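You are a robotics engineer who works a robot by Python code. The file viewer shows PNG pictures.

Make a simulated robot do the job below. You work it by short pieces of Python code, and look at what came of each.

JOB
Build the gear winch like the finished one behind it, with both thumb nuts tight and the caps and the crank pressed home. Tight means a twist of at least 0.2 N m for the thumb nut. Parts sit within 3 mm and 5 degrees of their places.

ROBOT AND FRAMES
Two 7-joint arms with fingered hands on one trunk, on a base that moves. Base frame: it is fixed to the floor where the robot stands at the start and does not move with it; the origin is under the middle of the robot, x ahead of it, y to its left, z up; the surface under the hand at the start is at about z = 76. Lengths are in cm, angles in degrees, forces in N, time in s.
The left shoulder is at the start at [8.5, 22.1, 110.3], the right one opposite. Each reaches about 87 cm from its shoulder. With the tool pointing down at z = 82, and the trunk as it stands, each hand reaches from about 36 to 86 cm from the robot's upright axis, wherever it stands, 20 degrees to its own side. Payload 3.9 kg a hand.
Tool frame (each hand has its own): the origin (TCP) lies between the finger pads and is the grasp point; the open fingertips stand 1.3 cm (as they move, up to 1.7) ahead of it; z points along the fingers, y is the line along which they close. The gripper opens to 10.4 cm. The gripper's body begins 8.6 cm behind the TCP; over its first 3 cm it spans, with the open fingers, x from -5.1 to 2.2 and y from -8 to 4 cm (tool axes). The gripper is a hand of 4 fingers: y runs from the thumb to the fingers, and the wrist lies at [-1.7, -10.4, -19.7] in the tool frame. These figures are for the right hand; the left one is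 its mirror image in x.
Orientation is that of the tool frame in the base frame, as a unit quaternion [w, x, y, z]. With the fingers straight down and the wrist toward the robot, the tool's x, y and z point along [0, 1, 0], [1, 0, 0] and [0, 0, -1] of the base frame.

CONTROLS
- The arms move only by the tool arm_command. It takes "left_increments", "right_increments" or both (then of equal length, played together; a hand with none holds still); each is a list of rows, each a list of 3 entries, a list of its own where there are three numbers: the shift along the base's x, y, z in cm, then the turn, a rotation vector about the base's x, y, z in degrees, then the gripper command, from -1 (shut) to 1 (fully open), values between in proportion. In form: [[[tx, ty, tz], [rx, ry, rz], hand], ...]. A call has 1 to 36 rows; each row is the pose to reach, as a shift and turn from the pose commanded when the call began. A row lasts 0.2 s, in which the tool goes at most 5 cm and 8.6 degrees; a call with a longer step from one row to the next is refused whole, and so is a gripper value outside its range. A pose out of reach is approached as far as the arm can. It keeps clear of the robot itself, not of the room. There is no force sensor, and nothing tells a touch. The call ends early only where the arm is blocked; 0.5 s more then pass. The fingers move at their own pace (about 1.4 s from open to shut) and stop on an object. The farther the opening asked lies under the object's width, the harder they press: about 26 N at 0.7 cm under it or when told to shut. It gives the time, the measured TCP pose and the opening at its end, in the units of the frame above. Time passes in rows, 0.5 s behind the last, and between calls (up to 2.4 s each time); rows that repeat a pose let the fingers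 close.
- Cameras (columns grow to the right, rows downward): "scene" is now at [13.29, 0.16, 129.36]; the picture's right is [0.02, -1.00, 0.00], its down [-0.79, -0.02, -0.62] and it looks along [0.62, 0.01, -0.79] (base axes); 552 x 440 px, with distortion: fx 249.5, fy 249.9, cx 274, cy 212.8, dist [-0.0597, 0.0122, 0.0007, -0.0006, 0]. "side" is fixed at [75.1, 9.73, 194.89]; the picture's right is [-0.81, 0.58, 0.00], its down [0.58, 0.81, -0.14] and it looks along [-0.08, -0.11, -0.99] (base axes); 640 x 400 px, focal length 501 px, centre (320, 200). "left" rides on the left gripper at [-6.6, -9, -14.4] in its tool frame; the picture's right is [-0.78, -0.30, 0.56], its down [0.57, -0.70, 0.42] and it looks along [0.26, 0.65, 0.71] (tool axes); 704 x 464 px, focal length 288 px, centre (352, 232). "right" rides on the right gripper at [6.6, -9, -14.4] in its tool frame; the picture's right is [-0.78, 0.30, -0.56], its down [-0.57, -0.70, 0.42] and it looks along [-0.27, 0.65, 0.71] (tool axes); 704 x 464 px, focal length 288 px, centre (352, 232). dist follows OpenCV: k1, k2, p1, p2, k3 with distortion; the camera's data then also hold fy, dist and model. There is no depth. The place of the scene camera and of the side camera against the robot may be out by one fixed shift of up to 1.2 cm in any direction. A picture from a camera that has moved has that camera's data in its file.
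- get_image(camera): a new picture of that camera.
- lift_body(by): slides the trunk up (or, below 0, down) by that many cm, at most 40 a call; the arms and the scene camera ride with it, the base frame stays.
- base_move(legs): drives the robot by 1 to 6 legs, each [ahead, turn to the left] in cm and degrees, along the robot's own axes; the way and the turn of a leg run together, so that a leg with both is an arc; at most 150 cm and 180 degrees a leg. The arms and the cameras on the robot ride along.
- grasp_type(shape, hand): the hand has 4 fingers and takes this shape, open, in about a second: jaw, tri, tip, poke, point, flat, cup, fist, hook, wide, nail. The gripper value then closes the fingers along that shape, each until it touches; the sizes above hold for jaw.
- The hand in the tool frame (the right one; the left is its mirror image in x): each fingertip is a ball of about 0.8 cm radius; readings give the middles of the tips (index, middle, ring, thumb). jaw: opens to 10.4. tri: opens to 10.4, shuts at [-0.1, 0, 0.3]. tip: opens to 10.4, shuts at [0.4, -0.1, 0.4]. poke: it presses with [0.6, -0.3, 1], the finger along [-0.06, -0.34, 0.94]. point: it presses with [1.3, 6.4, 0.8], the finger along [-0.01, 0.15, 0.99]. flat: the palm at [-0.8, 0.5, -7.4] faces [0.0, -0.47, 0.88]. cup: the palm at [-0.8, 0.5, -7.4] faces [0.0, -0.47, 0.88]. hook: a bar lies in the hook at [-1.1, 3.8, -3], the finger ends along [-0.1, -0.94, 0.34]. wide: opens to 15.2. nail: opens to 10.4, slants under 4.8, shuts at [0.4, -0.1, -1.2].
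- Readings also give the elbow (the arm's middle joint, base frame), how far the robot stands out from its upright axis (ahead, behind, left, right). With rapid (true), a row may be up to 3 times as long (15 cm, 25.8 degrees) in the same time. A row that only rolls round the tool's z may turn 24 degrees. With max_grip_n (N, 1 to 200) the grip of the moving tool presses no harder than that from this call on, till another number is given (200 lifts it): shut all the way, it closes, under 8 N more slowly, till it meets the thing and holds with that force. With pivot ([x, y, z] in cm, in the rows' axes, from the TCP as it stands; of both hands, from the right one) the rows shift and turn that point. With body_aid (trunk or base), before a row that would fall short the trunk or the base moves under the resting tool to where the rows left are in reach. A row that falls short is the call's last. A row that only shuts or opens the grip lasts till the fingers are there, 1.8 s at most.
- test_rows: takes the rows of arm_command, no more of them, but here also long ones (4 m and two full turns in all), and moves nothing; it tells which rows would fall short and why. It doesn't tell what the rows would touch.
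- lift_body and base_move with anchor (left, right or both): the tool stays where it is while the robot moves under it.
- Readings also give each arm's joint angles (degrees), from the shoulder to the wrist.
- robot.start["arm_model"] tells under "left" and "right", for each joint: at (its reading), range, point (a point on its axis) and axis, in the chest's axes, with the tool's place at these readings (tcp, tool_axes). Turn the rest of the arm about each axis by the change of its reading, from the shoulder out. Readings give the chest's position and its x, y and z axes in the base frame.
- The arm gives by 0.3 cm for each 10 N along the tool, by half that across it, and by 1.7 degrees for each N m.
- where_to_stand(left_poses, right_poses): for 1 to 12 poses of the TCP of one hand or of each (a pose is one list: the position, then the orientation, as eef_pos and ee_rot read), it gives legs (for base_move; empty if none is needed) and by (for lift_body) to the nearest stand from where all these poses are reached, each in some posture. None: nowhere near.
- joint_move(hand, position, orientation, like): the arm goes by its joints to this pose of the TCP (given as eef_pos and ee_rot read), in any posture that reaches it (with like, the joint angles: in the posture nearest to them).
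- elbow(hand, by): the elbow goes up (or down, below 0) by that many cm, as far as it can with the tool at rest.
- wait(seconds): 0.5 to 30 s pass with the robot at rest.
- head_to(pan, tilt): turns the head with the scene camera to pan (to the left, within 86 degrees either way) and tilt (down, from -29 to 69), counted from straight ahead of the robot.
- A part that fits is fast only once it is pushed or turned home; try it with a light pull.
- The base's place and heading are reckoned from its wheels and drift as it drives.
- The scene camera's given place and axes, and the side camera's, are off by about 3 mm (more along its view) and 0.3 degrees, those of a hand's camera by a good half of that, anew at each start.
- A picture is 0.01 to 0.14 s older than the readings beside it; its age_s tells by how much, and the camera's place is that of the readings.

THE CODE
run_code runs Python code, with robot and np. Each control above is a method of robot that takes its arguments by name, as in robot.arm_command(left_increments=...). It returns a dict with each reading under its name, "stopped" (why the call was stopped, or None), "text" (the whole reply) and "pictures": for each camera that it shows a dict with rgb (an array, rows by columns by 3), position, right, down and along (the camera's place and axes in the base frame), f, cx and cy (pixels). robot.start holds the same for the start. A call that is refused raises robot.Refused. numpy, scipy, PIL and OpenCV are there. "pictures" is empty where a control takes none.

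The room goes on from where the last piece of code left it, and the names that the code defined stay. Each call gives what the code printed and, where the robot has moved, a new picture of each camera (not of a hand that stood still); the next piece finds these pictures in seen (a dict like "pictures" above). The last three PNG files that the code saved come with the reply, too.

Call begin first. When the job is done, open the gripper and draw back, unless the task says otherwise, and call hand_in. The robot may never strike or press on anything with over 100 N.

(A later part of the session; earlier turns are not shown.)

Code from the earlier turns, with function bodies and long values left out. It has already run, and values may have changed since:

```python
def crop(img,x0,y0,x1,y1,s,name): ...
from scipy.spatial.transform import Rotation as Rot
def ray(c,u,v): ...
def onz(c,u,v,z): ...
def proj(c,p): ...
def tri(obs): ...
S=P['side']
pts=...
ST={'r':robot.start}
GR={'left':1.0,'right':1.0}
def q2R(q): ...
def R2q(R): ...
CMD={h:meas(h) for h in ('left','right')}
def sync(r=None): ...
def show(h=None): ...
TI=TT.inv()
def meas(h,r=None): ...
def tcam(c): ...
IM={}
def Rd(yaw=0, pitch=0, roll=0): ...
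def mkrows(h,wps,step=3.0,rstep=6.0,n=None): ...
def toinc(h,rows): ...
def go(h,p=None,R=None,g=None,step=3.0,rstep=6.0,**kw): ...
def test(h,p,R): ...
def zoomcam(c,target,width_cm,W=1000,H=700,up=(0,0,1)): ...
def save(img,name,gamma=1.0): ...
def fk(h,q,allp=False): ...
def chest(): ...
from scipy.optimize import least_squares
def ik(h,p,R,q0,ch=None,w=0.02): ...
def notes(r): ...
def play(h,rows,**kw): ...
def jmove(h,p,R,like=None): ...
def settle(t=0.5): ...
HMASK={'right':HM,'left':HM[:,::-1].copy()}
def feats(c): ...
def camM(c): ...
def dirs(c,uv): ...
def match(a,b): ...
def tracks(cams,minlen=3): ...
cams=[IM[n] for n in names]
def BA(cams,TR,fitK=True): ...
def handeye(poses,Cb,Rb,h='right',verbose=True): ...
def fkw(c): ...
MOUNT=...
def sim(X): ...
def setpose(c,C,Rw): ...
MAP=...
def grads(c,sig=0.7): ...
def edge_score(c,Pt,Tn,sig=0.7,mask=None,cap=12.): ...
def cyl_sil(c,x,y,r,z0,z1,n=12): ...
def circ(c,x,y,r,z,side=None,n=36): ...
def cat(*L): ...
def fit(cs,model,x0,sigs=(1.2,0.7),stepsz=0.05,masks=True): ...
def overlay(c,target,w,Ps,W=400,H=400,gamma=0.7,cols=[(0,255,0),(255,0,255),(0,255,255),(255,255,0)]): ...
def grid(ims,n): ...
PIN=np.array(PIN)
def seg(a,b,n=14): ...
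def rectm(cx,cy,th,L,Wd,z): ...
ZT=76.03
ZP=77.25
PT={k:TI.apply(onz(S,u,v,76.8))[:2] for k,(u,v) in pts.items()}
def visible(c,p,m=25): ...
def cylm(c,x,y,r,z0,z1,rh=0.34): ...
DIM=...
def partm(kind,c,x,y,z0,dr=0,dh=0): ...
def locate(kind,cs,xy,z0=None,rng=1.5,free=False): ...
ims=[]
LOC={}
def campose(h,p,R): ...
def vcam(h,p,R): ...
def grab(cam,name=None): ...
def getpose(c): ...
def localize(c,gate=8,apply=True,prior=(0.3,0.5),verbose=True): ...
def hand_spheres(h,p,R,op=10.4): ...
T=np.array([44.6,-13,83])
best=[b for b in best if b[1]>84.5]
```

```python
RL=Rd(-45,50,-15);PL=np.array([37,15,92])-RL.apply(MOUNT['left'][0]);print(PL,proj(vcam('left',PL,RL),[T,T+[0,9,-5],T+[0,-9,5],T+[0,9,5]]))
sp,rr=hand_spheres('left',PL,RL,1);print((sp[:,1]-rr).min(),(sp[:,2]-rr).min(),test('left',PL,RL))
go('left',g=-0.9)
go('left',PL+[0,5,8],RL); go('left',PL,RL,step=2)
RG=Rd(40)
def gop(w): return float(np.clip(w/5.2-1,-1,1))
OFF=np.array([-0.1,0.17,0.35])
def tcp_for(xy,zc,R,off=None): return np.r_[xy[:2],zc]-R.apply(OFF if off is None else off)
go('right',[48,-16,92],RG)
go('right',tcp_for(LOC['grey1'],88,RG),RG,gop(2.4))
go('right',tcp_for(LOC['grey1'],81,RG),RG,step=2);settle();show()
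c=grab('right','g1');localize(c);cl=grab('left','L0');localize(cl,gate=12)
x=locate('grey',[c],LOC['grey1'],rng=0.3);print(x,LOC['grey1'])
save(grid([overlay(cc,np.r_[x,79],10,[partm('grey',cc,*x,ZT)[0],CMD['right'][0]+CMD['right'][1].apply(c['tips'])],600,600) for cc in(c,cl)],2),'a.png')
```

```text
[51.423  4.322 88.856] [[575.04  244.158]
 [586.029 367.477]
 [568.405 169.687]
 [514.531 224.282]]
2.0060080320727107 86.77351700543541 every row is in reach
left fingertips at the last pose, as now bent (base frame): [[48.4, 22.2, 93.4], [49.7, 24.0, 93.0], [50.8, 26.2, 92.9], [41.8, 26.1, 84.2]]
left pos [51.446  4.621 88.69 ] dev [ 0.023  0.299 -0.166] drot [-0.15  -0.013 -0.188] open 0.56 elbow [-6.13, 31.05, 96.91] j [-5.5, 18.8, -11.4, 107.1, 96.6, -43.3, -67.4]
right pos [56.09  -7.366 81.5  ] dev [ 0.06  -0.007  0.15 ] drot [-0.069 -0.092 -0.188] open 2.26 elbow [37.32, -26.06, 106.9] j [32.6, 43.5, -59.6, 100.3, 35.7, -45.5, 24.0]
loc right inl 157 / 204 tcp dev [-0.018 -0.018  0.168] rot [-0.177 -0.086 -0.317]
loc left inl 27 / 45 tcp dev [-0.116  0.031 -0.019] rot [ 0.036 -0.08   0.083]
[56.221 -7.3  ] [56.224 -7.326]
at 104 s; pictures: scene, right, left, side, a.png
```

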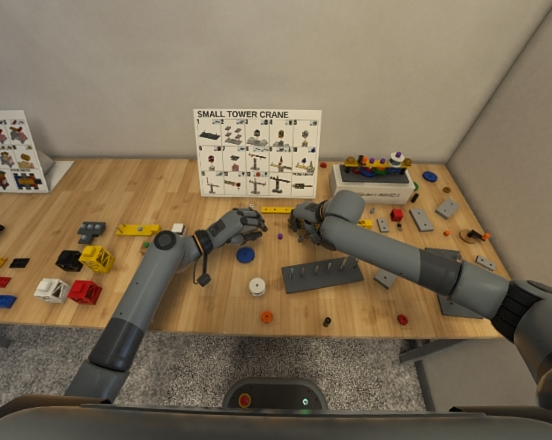

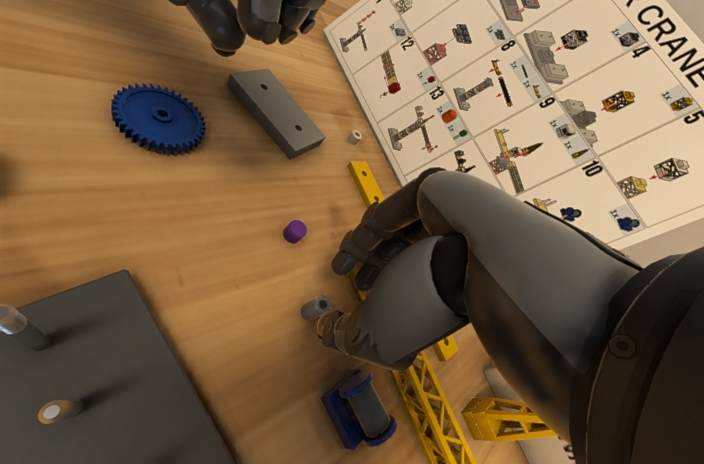

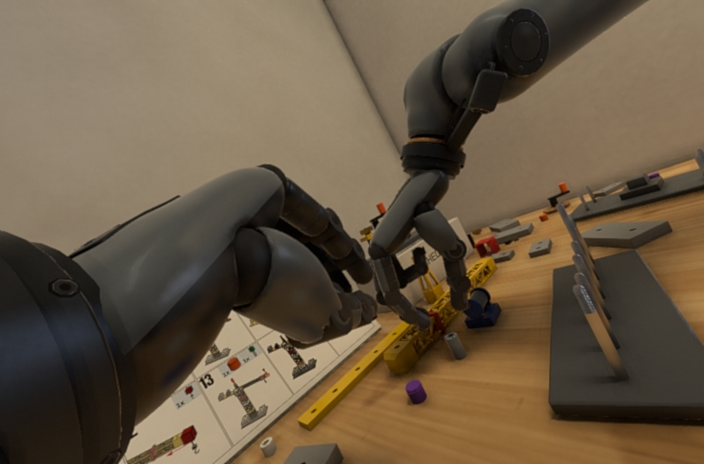

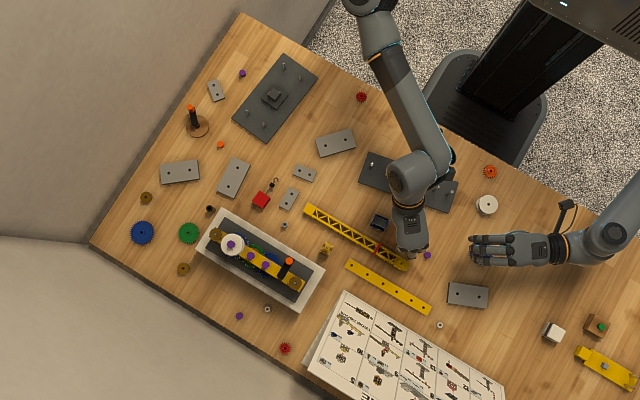

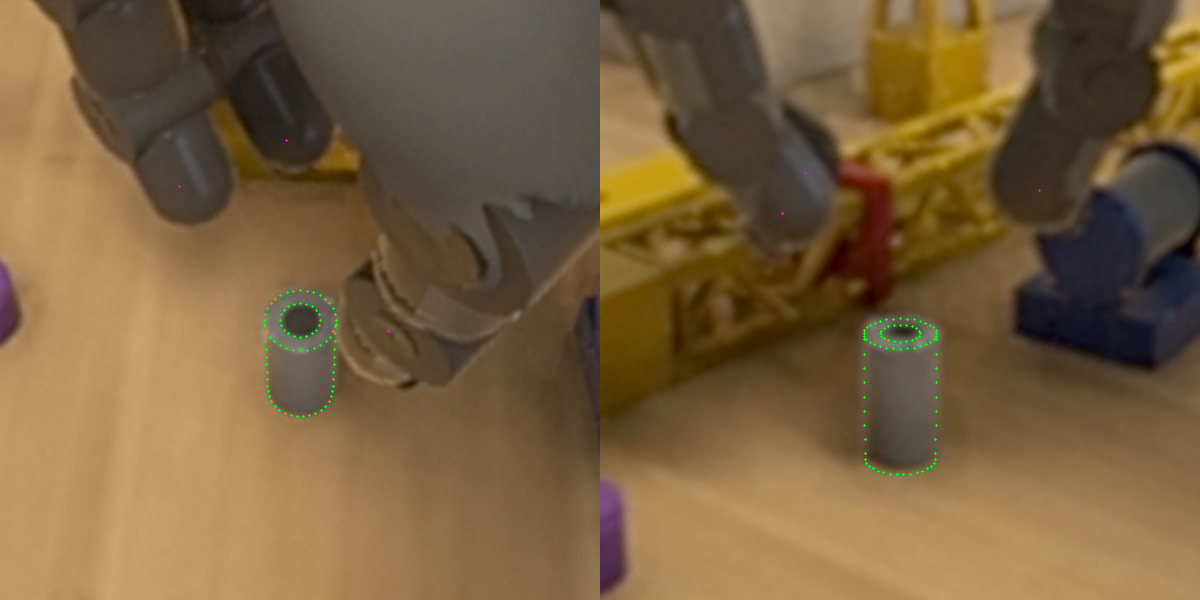

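```python
def hold(h,n,g=None,**kw):
    if g is not None: GR[h]=g
    return play(h,[(CMD[h][0],CMD[h][1],GR[h])]*n,**kw)
def tipsw(h='right'): return CMD[h][0]+CMD[h][1].apply(np.array(ST['r'][h+'_fingertips']))
go('right',tcp_for(LOC['grey1'],ZT+1.1,RG),step=0.8);settle();show('right')
c0=grab('right');localize(c0);cl0=grab('left');setpose(cl0,*getpose(cl))
for i in range(3):
    r=hold('right',1,-1,max_grip_n=6); print(r['clock'],r['right_opening'],r['right_fingertips'])
c1=grab('right');localize(c1);cl1=grab('left');setpose(cl1,*getpose(cl))
x=LOC['grey1']
save(grid([overlay(cc,np.r_[x,77.5],7,[partm('grey',cc,*x,ZT)[0]],500,500) for cc in(c0,cl0,c1,cl1)],2),'a.png')
```

```text
right pos [55.916 -7.29  77.33 ] dev [-0.114  0.069 -0.15 ] drot [-0.069 -0.092 -0.188] open 2.26 elbow [36.55, -24.94, 106.0] j [31.0, 40.1, -61.2, 93.9, 33.5, -41.1, 22.7]
loc right inl 133 / 199 tcp dev [-0.017 -0.024  0.04 ] rot [-0.118 -0.13  -0.285]
106.8 0.31 [[0.73, 0.81, 0.38], [-1.07, 0.91, 0.33], [-2.99, -0.72, -5.88], [0.0, -1.01, 0.21]]
107.2 0.31 [[0.73, 0.81, 0.38], [-1.07, 0.91, 0.33], [-3.01, -0.56, -6.07], [0.0, -1.01, 0.21]]
107.5 0.31 [[0.73, 0.81, 0.38], [-1.07, 0.91, 0.33], [-3.01, -0.56, -6.07], [0.0, -1.01, 0.21]]
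loc right inl 132 / 194 tcp dev [-0.03  -0.035  0.096] rot [-0.155 -0.057 -0.262]
at 108 s; pictures: scene, right, side, a.png
```

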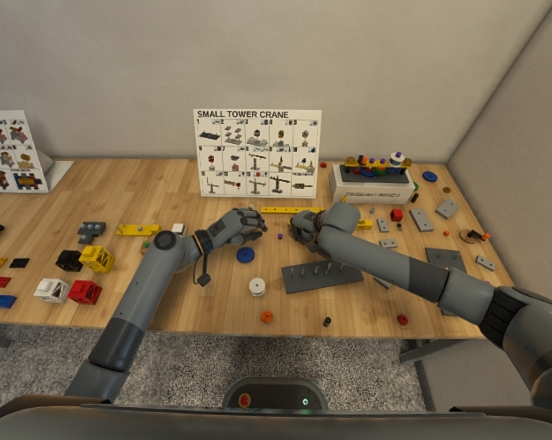

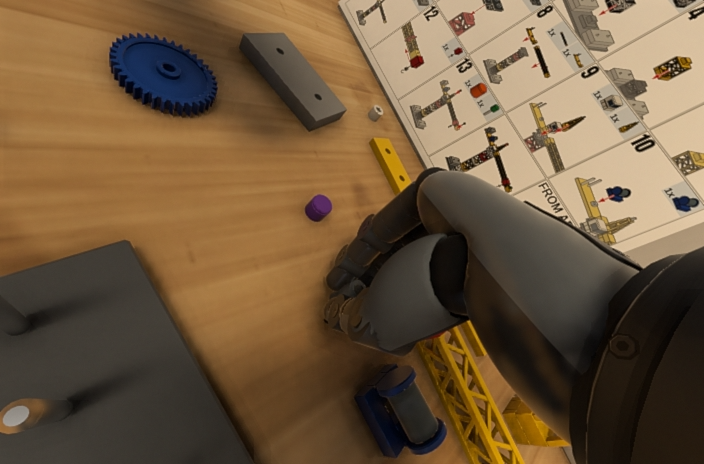

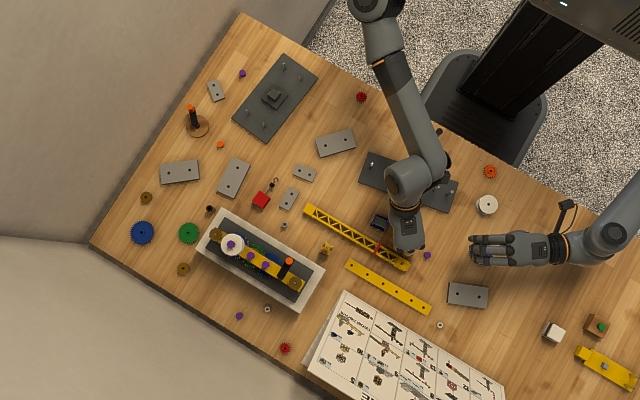

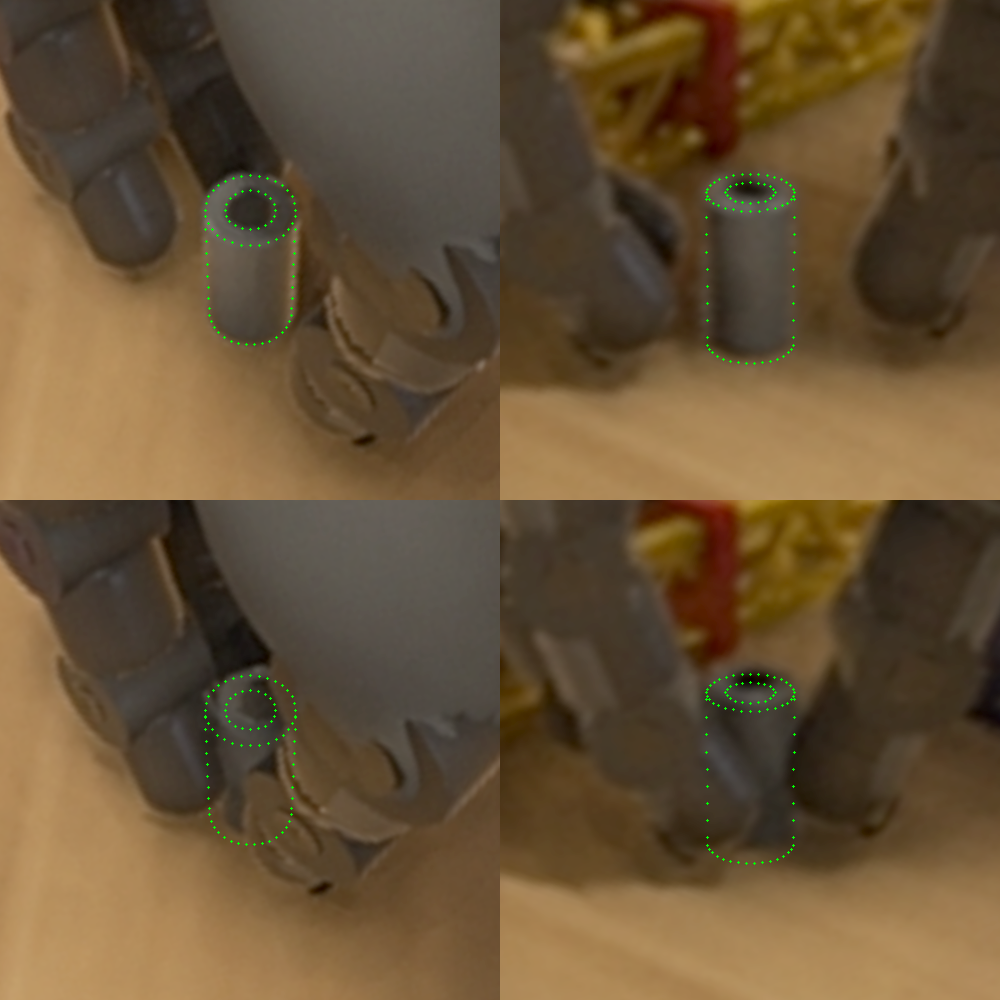

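```python
p=CMD['right'][0]
go('right',p+[0,0,3],step=0.8); go('right',p+[0,0,12],step=2)
RL=Rd(-42,50,-15);PL=np.array([32,12,91])-RL.apply(MOUNT['left'][0]);print(PL,proj(vcam('left',PL,RL),[T,T+[0,9,-5],T+[0,-9,5],T+[0,9,5]]))
sp,rr=hand_spheres('left',PL,RL,1);print((sp[:,1]-rr).min(),(sp[:,2]-rr).min())
go('left',PL,RL,step=2)
go('right',tcp_for(PIN[4],PIN[4,2]+0.8+1.1,RG),step=2);settle();show()
c=grab('right');localize(c);cl=grab('left','L1');localize(cl,gate=12)
def pinpts(c,ks=range(6),zb=ZP): return np.vstack([cat(cyl_sil(c,*PIN[k,:2],0.3,zb,PIN[k,2]-0.15,8),circ(c,*PIN[k,:2],0.2,PIN[k,2],None,8))[0] for k in ks])
x=PIN[4]
save(grid([overlay(cc,x+[0,0,1],7,[partm('grey',cc,*x[:2],x[2]+0.8)[0],pinpts(cc)],600,600) for cc in(c,cl)],2),'a.png')
save(overlay(cl,T,16,[pinpts(cl)],1000,700),'b.png')
```

```text
[46.962  2.092 87.856] [[516.022 254.689]
 [501.368 372.746]
 [525.381 179.291]
 [435.958 241.087]]
-0.22762344641000565 85.77351700543541
left pos [46.937  2.21  87.75 ] dev [-0.025  0.119 -0.106] drot [-0.032 -0.027  0.096] open 0.56 elbow [-10.12, 28.2, 97.0] j [-14.7, 17.1, -16.1, 114.8, 91.4, -37.1, -68.0]
right pos [ 45.638 -18.712  87.96 ] dev [ 0.115 -0.005  0.01 ] drot [0.    0.    0.062] open 0.5 elbow [32.32, -40.07, 116.6] j [14.6, 75.7, -48.0, 130.6, 41.6, -40.2, 25.3]
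loc right inl 200 / 252 tcp dev [0.039 0.028 0.051] rot [-0.066  0.075  0.03 ]
loc left inl 25 / 49 tcp dev [-0.215 -0.065  0.015] rot [ 0.197 -0.035  0.146]
at 114 s; pictures: scene, right, left, side, a.png, b.png
```

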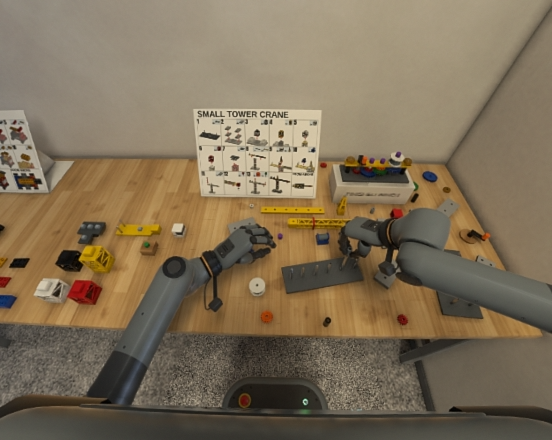

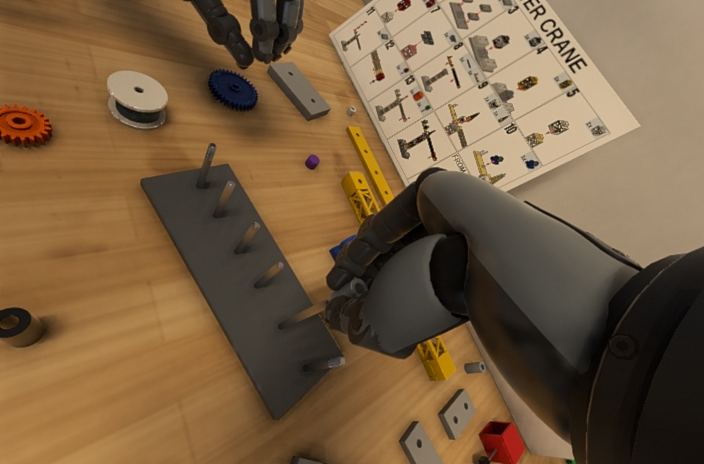

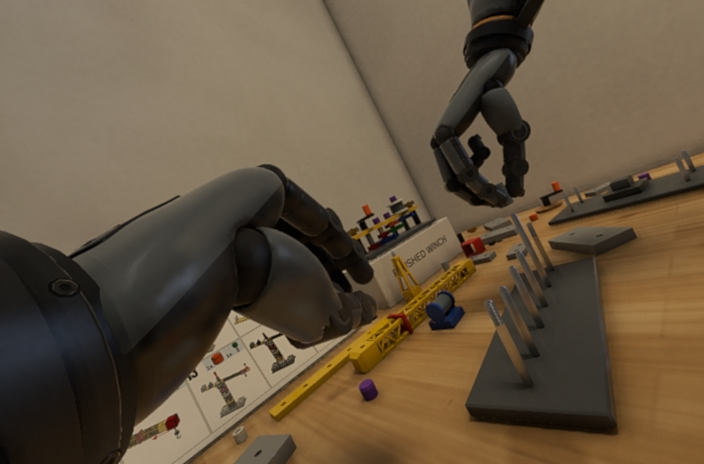

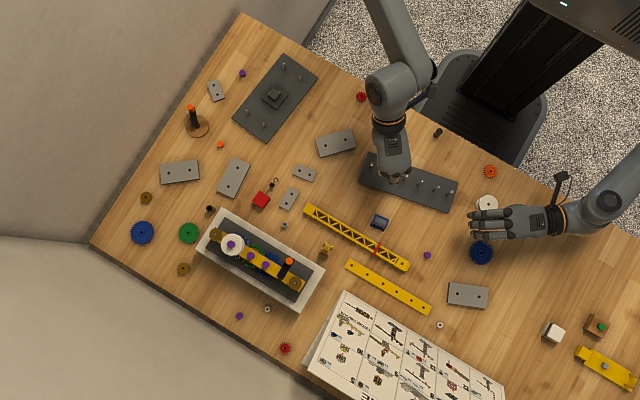

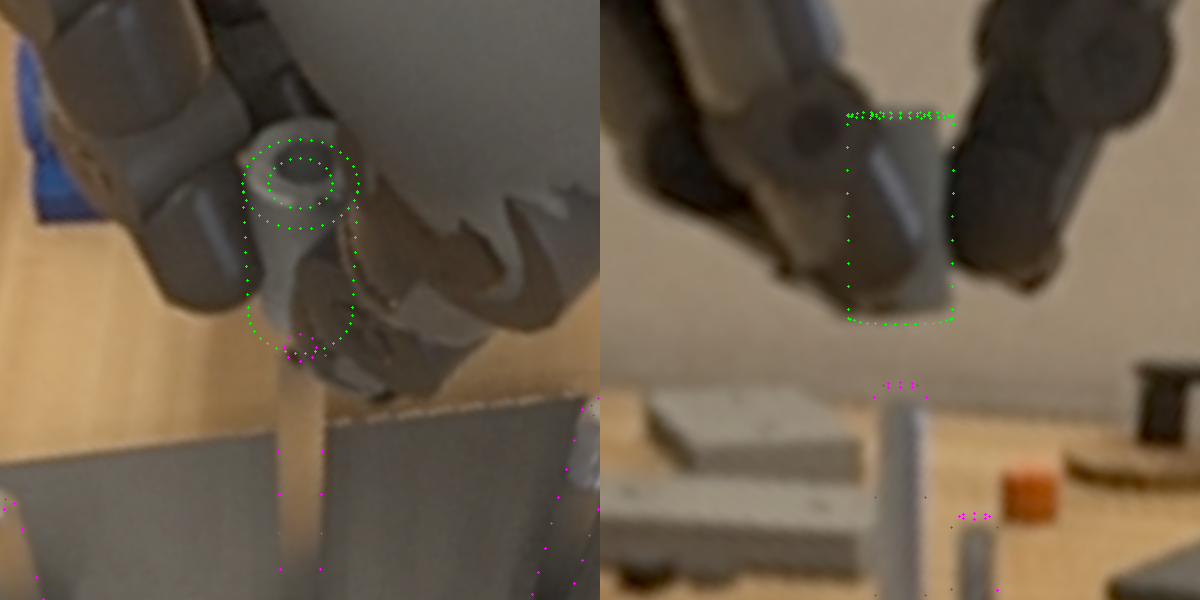

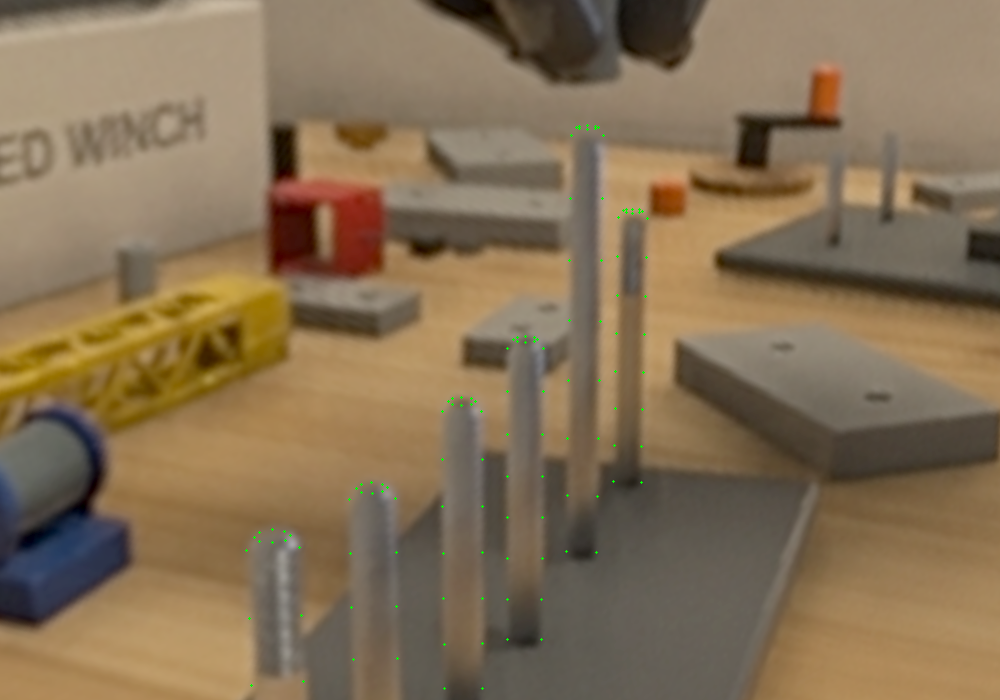

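```python
PIN[4,2]=85.65
# bottom centre of held part in the tool frame
Bt=np.array([-0.1,0.17,1.38])
RG=Rd(40,4)
def place_pose(xy,zb,R,Bt): return np.r_[xy[:2],zb]-R.apply(Bt)
go('right',place_pose(PIN[4],PIN[4,2]+0.35,RG,Bt),RG,step=0.5,rstep=2);settle();show('right')
CL=getpose(cl)
def look2(target,w,fn,name='a.png',gamma=0.55,W=600):
    c=grab('right');localize(c);cl=grab('left');setpose(cl,*CL)
    save(grid([overlay(cc,target,w,fn(cc),W,W,gamma) for cc in(c,cl)],2),name); return c,cl
x=PIN[4]
c,cl=look2(x+[0,0,1],6,lambda cc:[partm('grey',cc,*x[:2],x[2]+0.35)[0],pinpts(cc)])
```

```text
right pos [ 45.484 -18.863  87.35 ] dev [ 0.035 -0.094 -0.015] drot [ 0.02  -0.169  0.032] open 0.2 elbow [30.89, -41.02, 116.25] j [9.7, 75.8, -46.4, 130.1, 36.4, -34.2, 26.4]
loc right inl 190 / 238 tcp dev [ 0.021 -0.013  0.064] rot [-0.038 -0.16  -0.009]
at 115 s; pictures: scene, right, side, a.png
```

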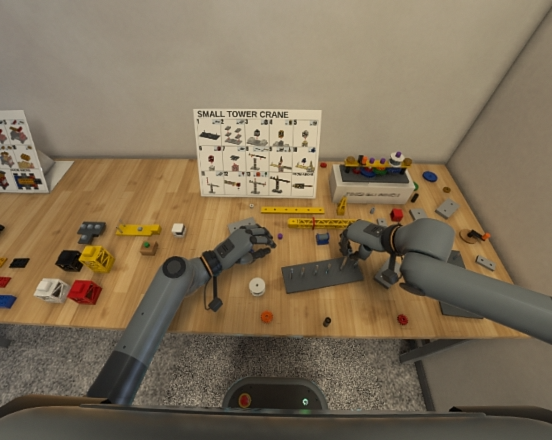

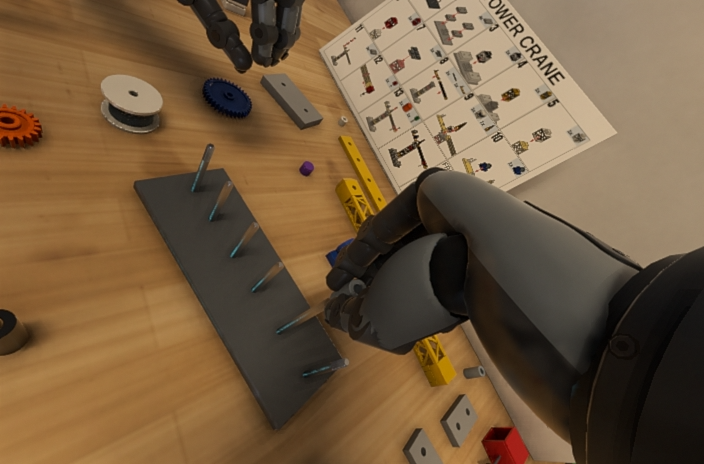

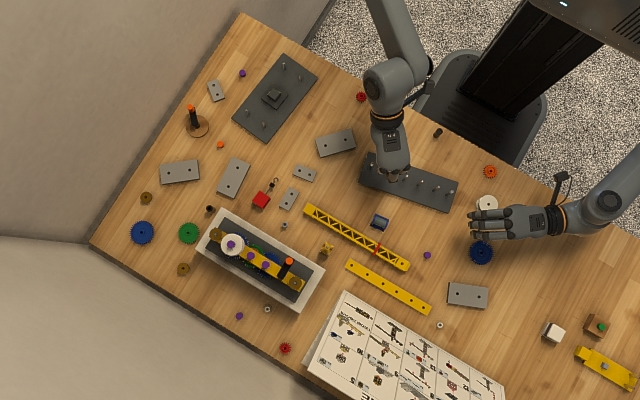

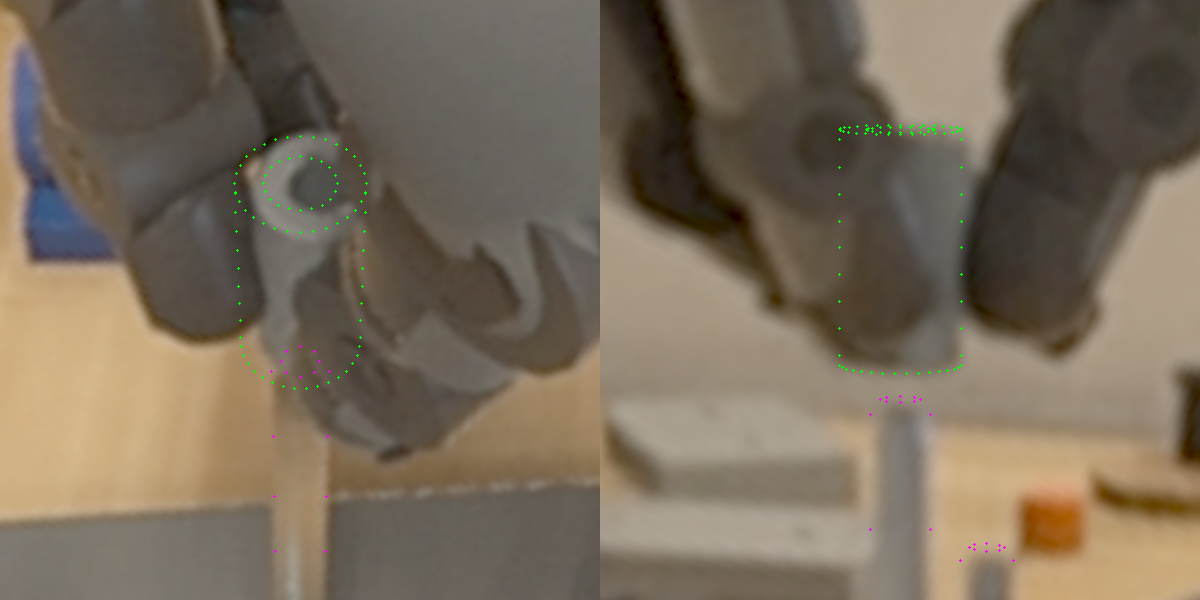

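```python
ims=[]
for i in range(3):
    settle(1.5);print(ST['r']['clock'],ST['r']['right_opening'],ST['r']['right_fingertips'])
    c=grab('right');cl=grab('left');setpose(cl,*CL)
    ims+=[overlay(cc,x+[0,0,1],5,[partm('grey',cc,*x[:2],x[2]+0.35)[0],pinpts(cc)],400,400,0.55) for cc in(c,cl)]
save(grid(ims[::2]+ims[1::2],3),'a.png')
```

```text
116.8 0.2 [[0.73, 0.81, 0.38], [-1.11, 0.91, 0.29], [-3.0, -0.41, -6.43], [-0.1, -1.03, 0.26]]
118.3 0.2 [[0.73, 0.81, 0.38], [-1.1, 0.9, 0.42], [-3.0, -0.41, -6.43], [0.05, -0.93, 0.3]]
119.8 0.2 [[0.73, 0.81, 0.38], [-1.1, 0.9, 0.42], [-3.0, -0.41, -6.43], [0.05, -0.93, 0.3]]
at 120 s; pictures: scene, side, a.png
```

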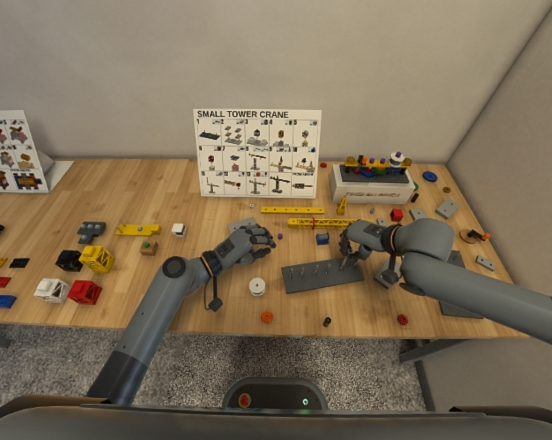

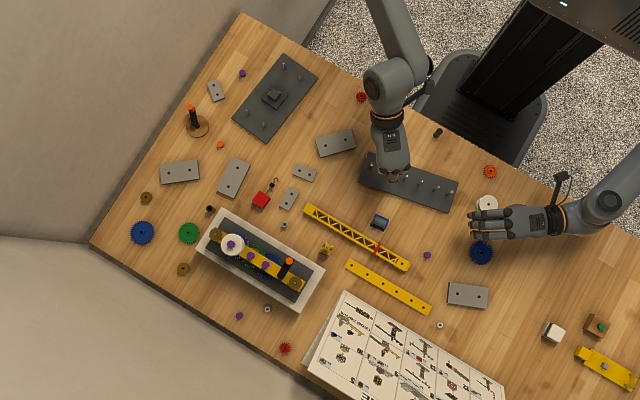

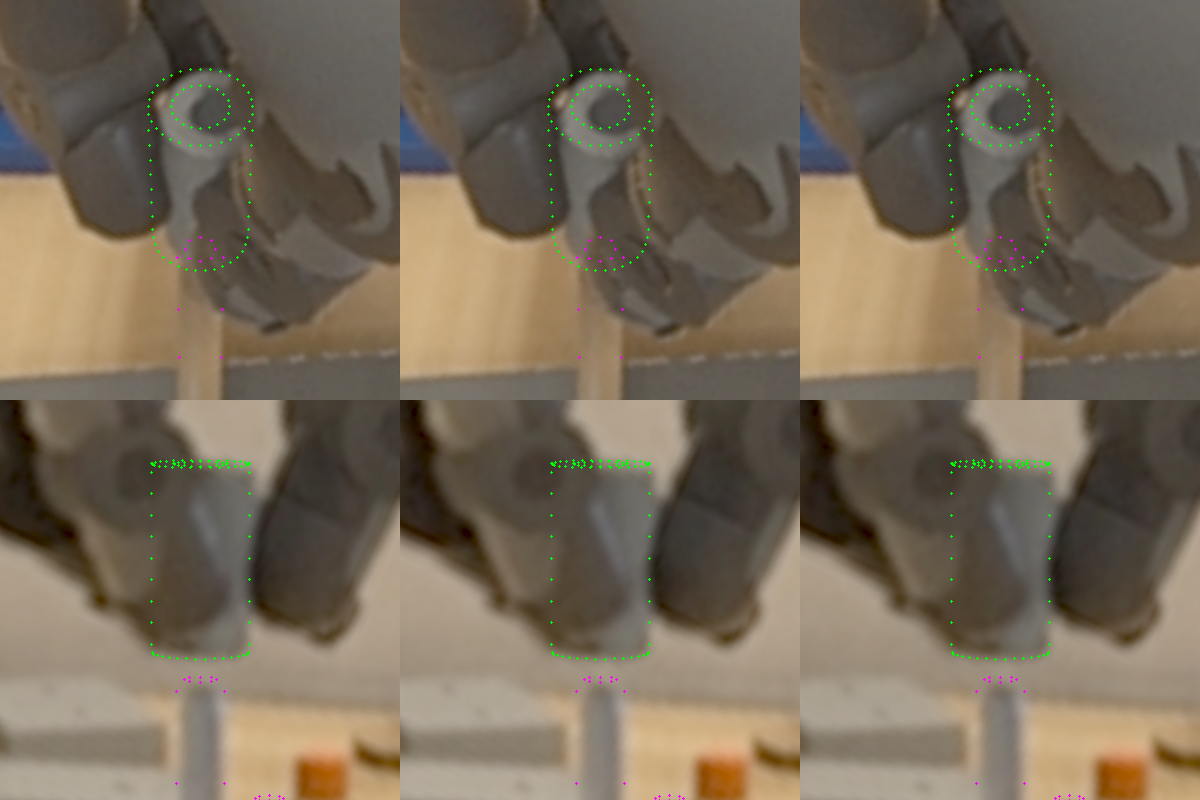

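```python
RG=Rd(40,2.0)
ims=[]
xy=PIN[4,:2]+[0,0.03]
for dz in(0.2,-0.2,-0.6):
    go('right',place_pose(xy,PIN[4,2]+dz,RG,Bt),RG,step=0.2,rstep=2);print(ST['r']['right_fingertips']);show('right')
    c=grab('right');localize(c);cl=grab('left');setpose(cl,*CL)
    ims+=[overlay(cc,x+[0,0,0.5],5,[partm('grey',cc,*x[:2],x[2]+dz)[0],pinpts(cc)],400,400,0.55) for cc in(c,cl)]
save(grid(ims[::2]+ims[1::2],3),'a.png')
```

```text
[[0.73, 0.81, 0.38], [-1.19, 0.96, 0.37], [-3.0, -0.41, -6.43], [-0.06, -1.08, 0.36]]
right pos [ 45.688 -18.647  87.13 ] dev [ 0.202  0.061 -0.093] drot [ 0.092 -0.072 -0.076] open 0.21 elbow [31.44, -40.11, 115.93] j [11.9, 75.1, -47.6, 129.8, 38.3, -37.0, 25.8]
loc right inl 189 / 254 tcp dev [ 0.027  0.05  -0.03 ] rot [-0.003 -0.004 -0.022]
[[0.73, 0.81, 0.38], [-1.19, 0.96, 0.37], [-3.0, -0.41, -6.43], [-0.06, -1.08, 0.36]]
right pos [ 45.47  -18.671  86.79 ] dev [-0.016  0.037 -0.033] drot [-0.073 -0.097  0.171] open 0.21 elbow [31.85, -40.27, 115.84] j [12.6, 75.1, -49.0, 129.2, 37.3, -36.2, 26.5]
loc right inl 204 / 259 tcp dev [-0.046  0.061 -0.024] rot [-0.081 -0.065 -0.006]
[[0.73, 0.81, 0.38], [-1.07, 0.91, 0.4], [-2.98, -0.42, -6.4], [0.03, -1.01, 0.3]]
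right pos [ 45.468 -18.627  86.35 ] dev [-0.018  0.081 -0.073] drot [-0.073 -0.097  0.171] open 0.21 elbow [31.65, -40.09, 115.65] j [12.2, 74.6, -49.3, 128.6, 36.7, -35.8, 26.3]
loc right inl 199 / 256 tcp dev [-0.063  0.04  -0.092] rot [ 0.012 -0.062  0.015]
at 122 s; pictures: scene, right, side, a.png
```

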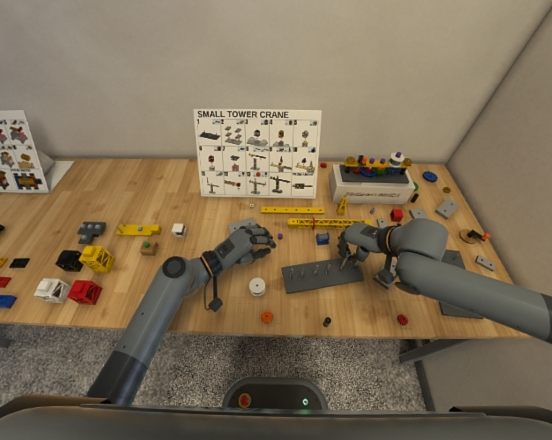

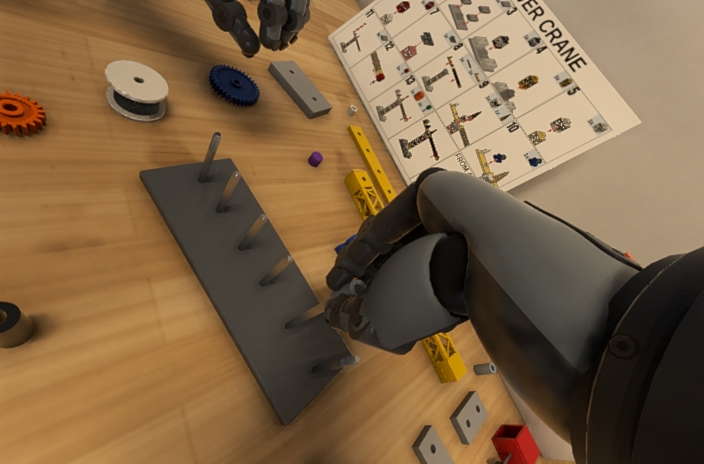

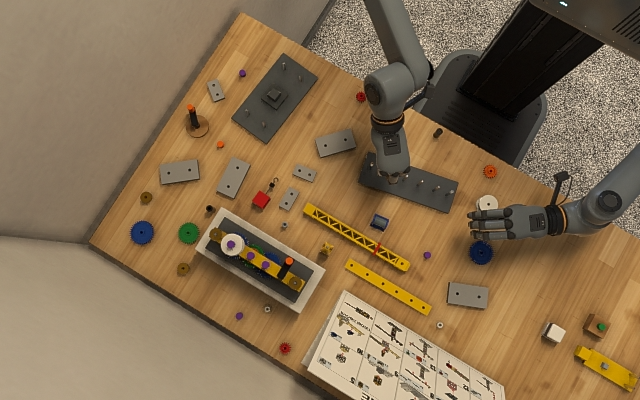

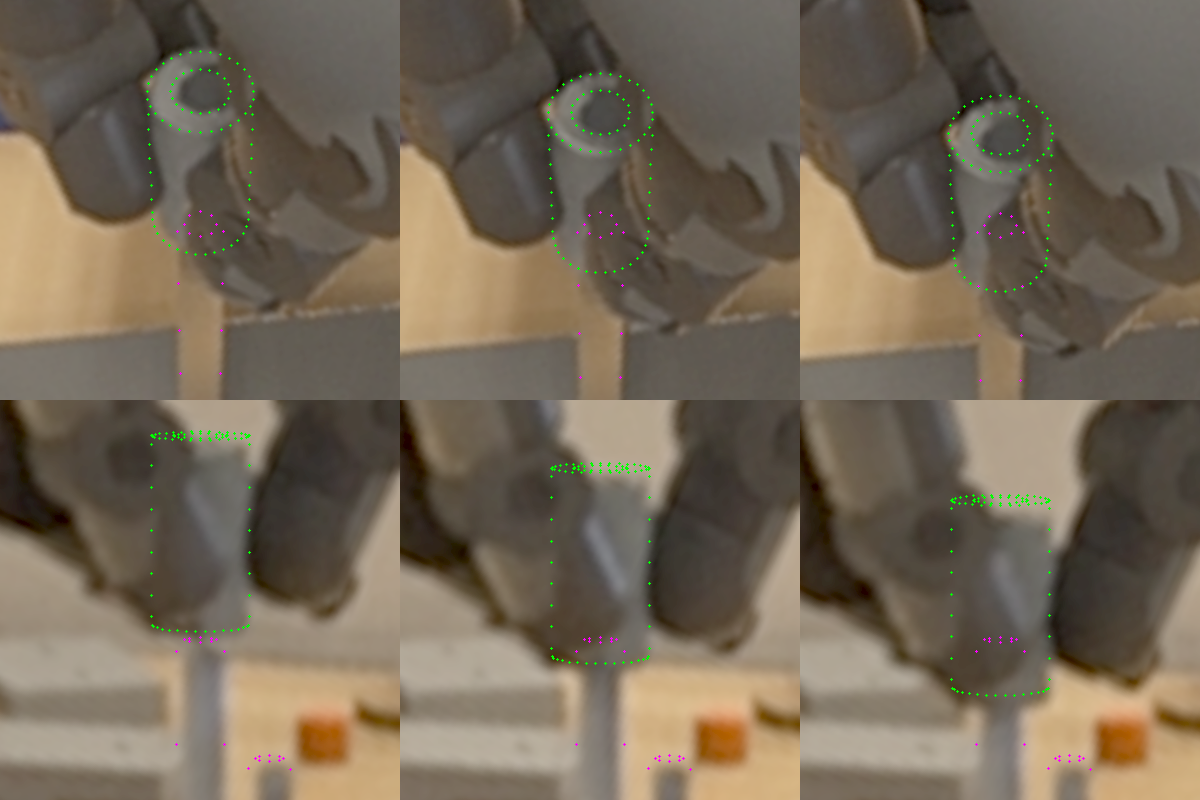

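```python
xy=PIN[4,:2]+[0.03,0.0]
go('right',place_pose(xy,ZP+1.6,RG,Bt),RG,step=0.6);show('right')
c=grab('right');localize(c);cl=grab('left');setpose(cl,*CL)
ims=[overlay(cc,np.r_[x[:2],81],12,[partm('grey',cc,*x[:2],ZP+1.6)[0],pinpts(cc)],600,600,0.55) for cc in(c,cl)]
hold('right',1,gop(1.9));hold('right',2);print(ST['r']['right_fingertips'])
go('right',CMD['right'][0]+[0,0,9],step=1.2)
go('right',[46,-24,90],Rd(35));settle()
c=grab('right');localize(c);cl=grab('left');setpose(cl,*CL)
ims+=[overlay(cc,np.r_[x[:2],81],12,[partm('grey',cc,*x[:2],ZP)[0],pinpts(cc)],600,600,0.55) for cc in(c,cl)]
save(grid(ims,2),'a.png')
```

```text
right pos [ 45.409 -18.71   80.27 ] dev [-0.107  0.028  0.047] drot [ 0.02  -0.164  0.06 ] open 0.39 elbow [30.65, -38.69, 111.59] j [10.2, 66.8, -52.8, 119.4, 31.2, -32.1, 23.8]
loc right inl 211 / 280 tcp dev [-0.032  0.063  0.038] rot [ 0.037 -0.008 -0.001]
[[0.81, 1.83, 0.42], [-1.06, 1.74, 0.4], [-3.02, -0.67, -5.35], [-0.03, -1.76, 0.28]]
loc right inl 252 / 327 tcp dev [-0.077  0.028 -0.098] rot [-0.112  0.059  0.22 ]
at 130 s; pictures: scene, right, side, a.png
```

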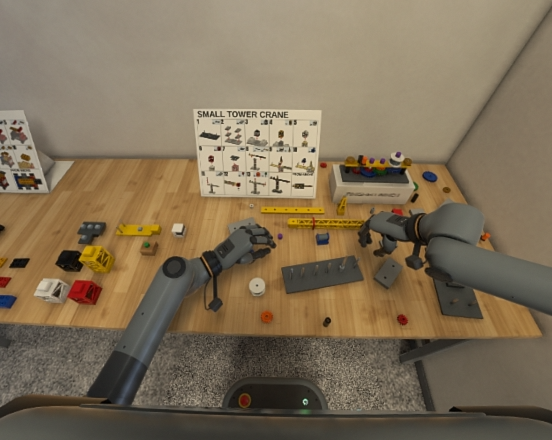

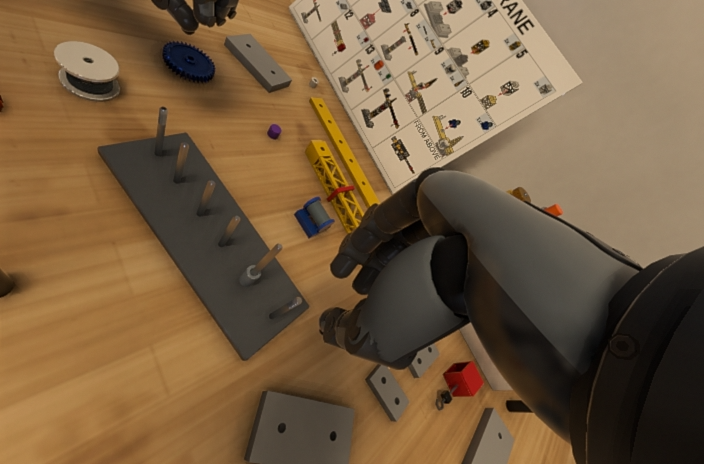

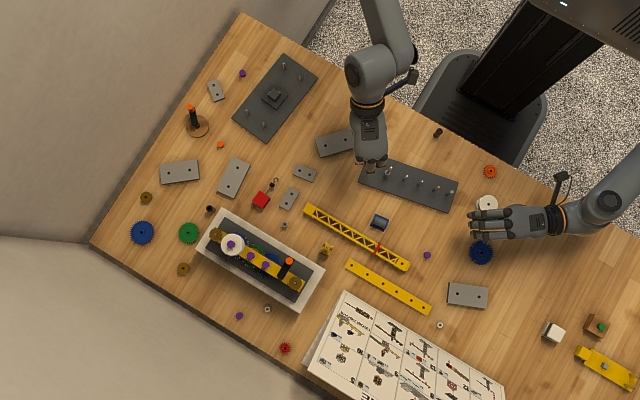

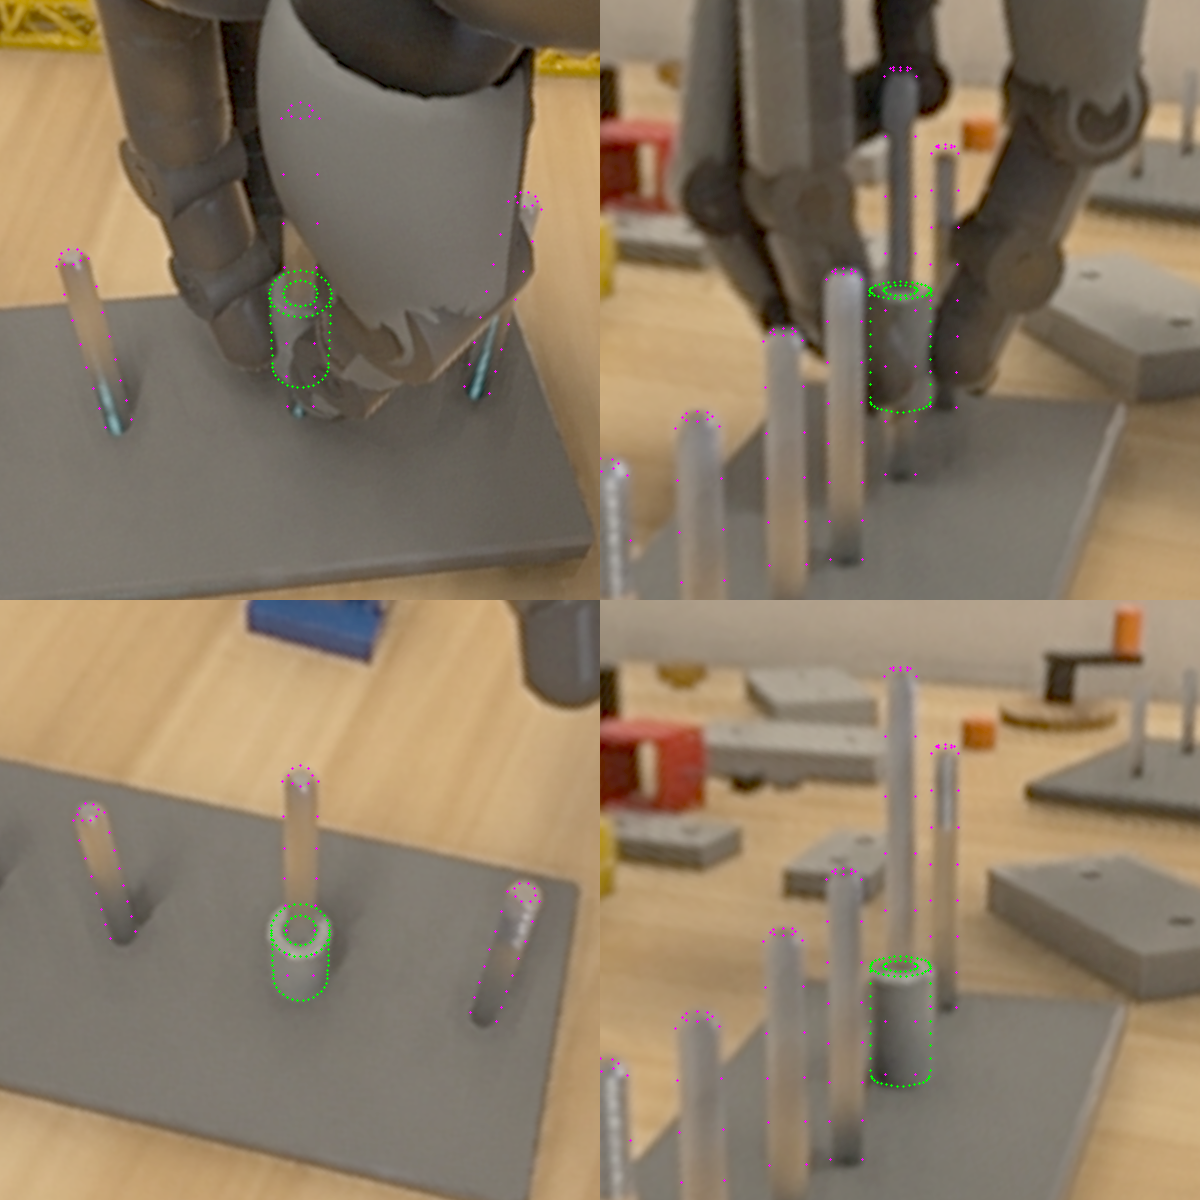

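```python
for k in PT:
    if k not in LOC: LOC[k]=PT[k]+[0.8,0.5]
def survey(key,kind,R,z=4.5,opn=None,rng=0.9,off=OFF,doloc=True):
    go('right',tcp_for(LOC[key],ZT+z,R,off),R,opn,step=2);settle()
    c=grab('right')
    if doloc: localize(c)
    x=locate(kind,[c],LOC[key],rng=rng);print(key,'was',LOC[key],'now',x);LOC[key]=x
    return c
RG=Rd(20,1.5)
go('right',tcp_for(LOC['red1']+[2,-3],88,RG),RG,gop(3.8));settle();c0=grab('right');localize(c0)
LOC['red1']=locate('red',[c0],LOC['red1'],rng=0.9)
c1=survey('red1','red',RG,rng=0.3);show('right')
x=LOC['red1']
save(grid([overlay(cc,np.r_[x,77],7,[partm('red',cc,*x,ZT)[0]],500,500) for cc in(c0,c1)],2),'a.png')
```

```text
loc right inl 86 / 134 tcp dev [ 0.045 -0.013 -0.164] rot [ 0.031 -0.013 -0.019]
loc right inl 44 / 64 tcp dev [0.181 0.099 0.031] rot [ 0.215 -0.027 -0.006]
red1 was [ 31.866 -33.357] now [ 32.189 -33.349]
right pos [ 31.638 -33.164  81.05 ] dev [-0.025  0.16   0.175] drot [ 0.088 -0.07  -0.006] open 3.85 elbow [13.18, -46.51, 118.39] j [-48.6, 69.3, -10.6, 130.3, 17.2, -21.3, 30.8]
at 134 s; pictures: scene, right, side, a.png
```

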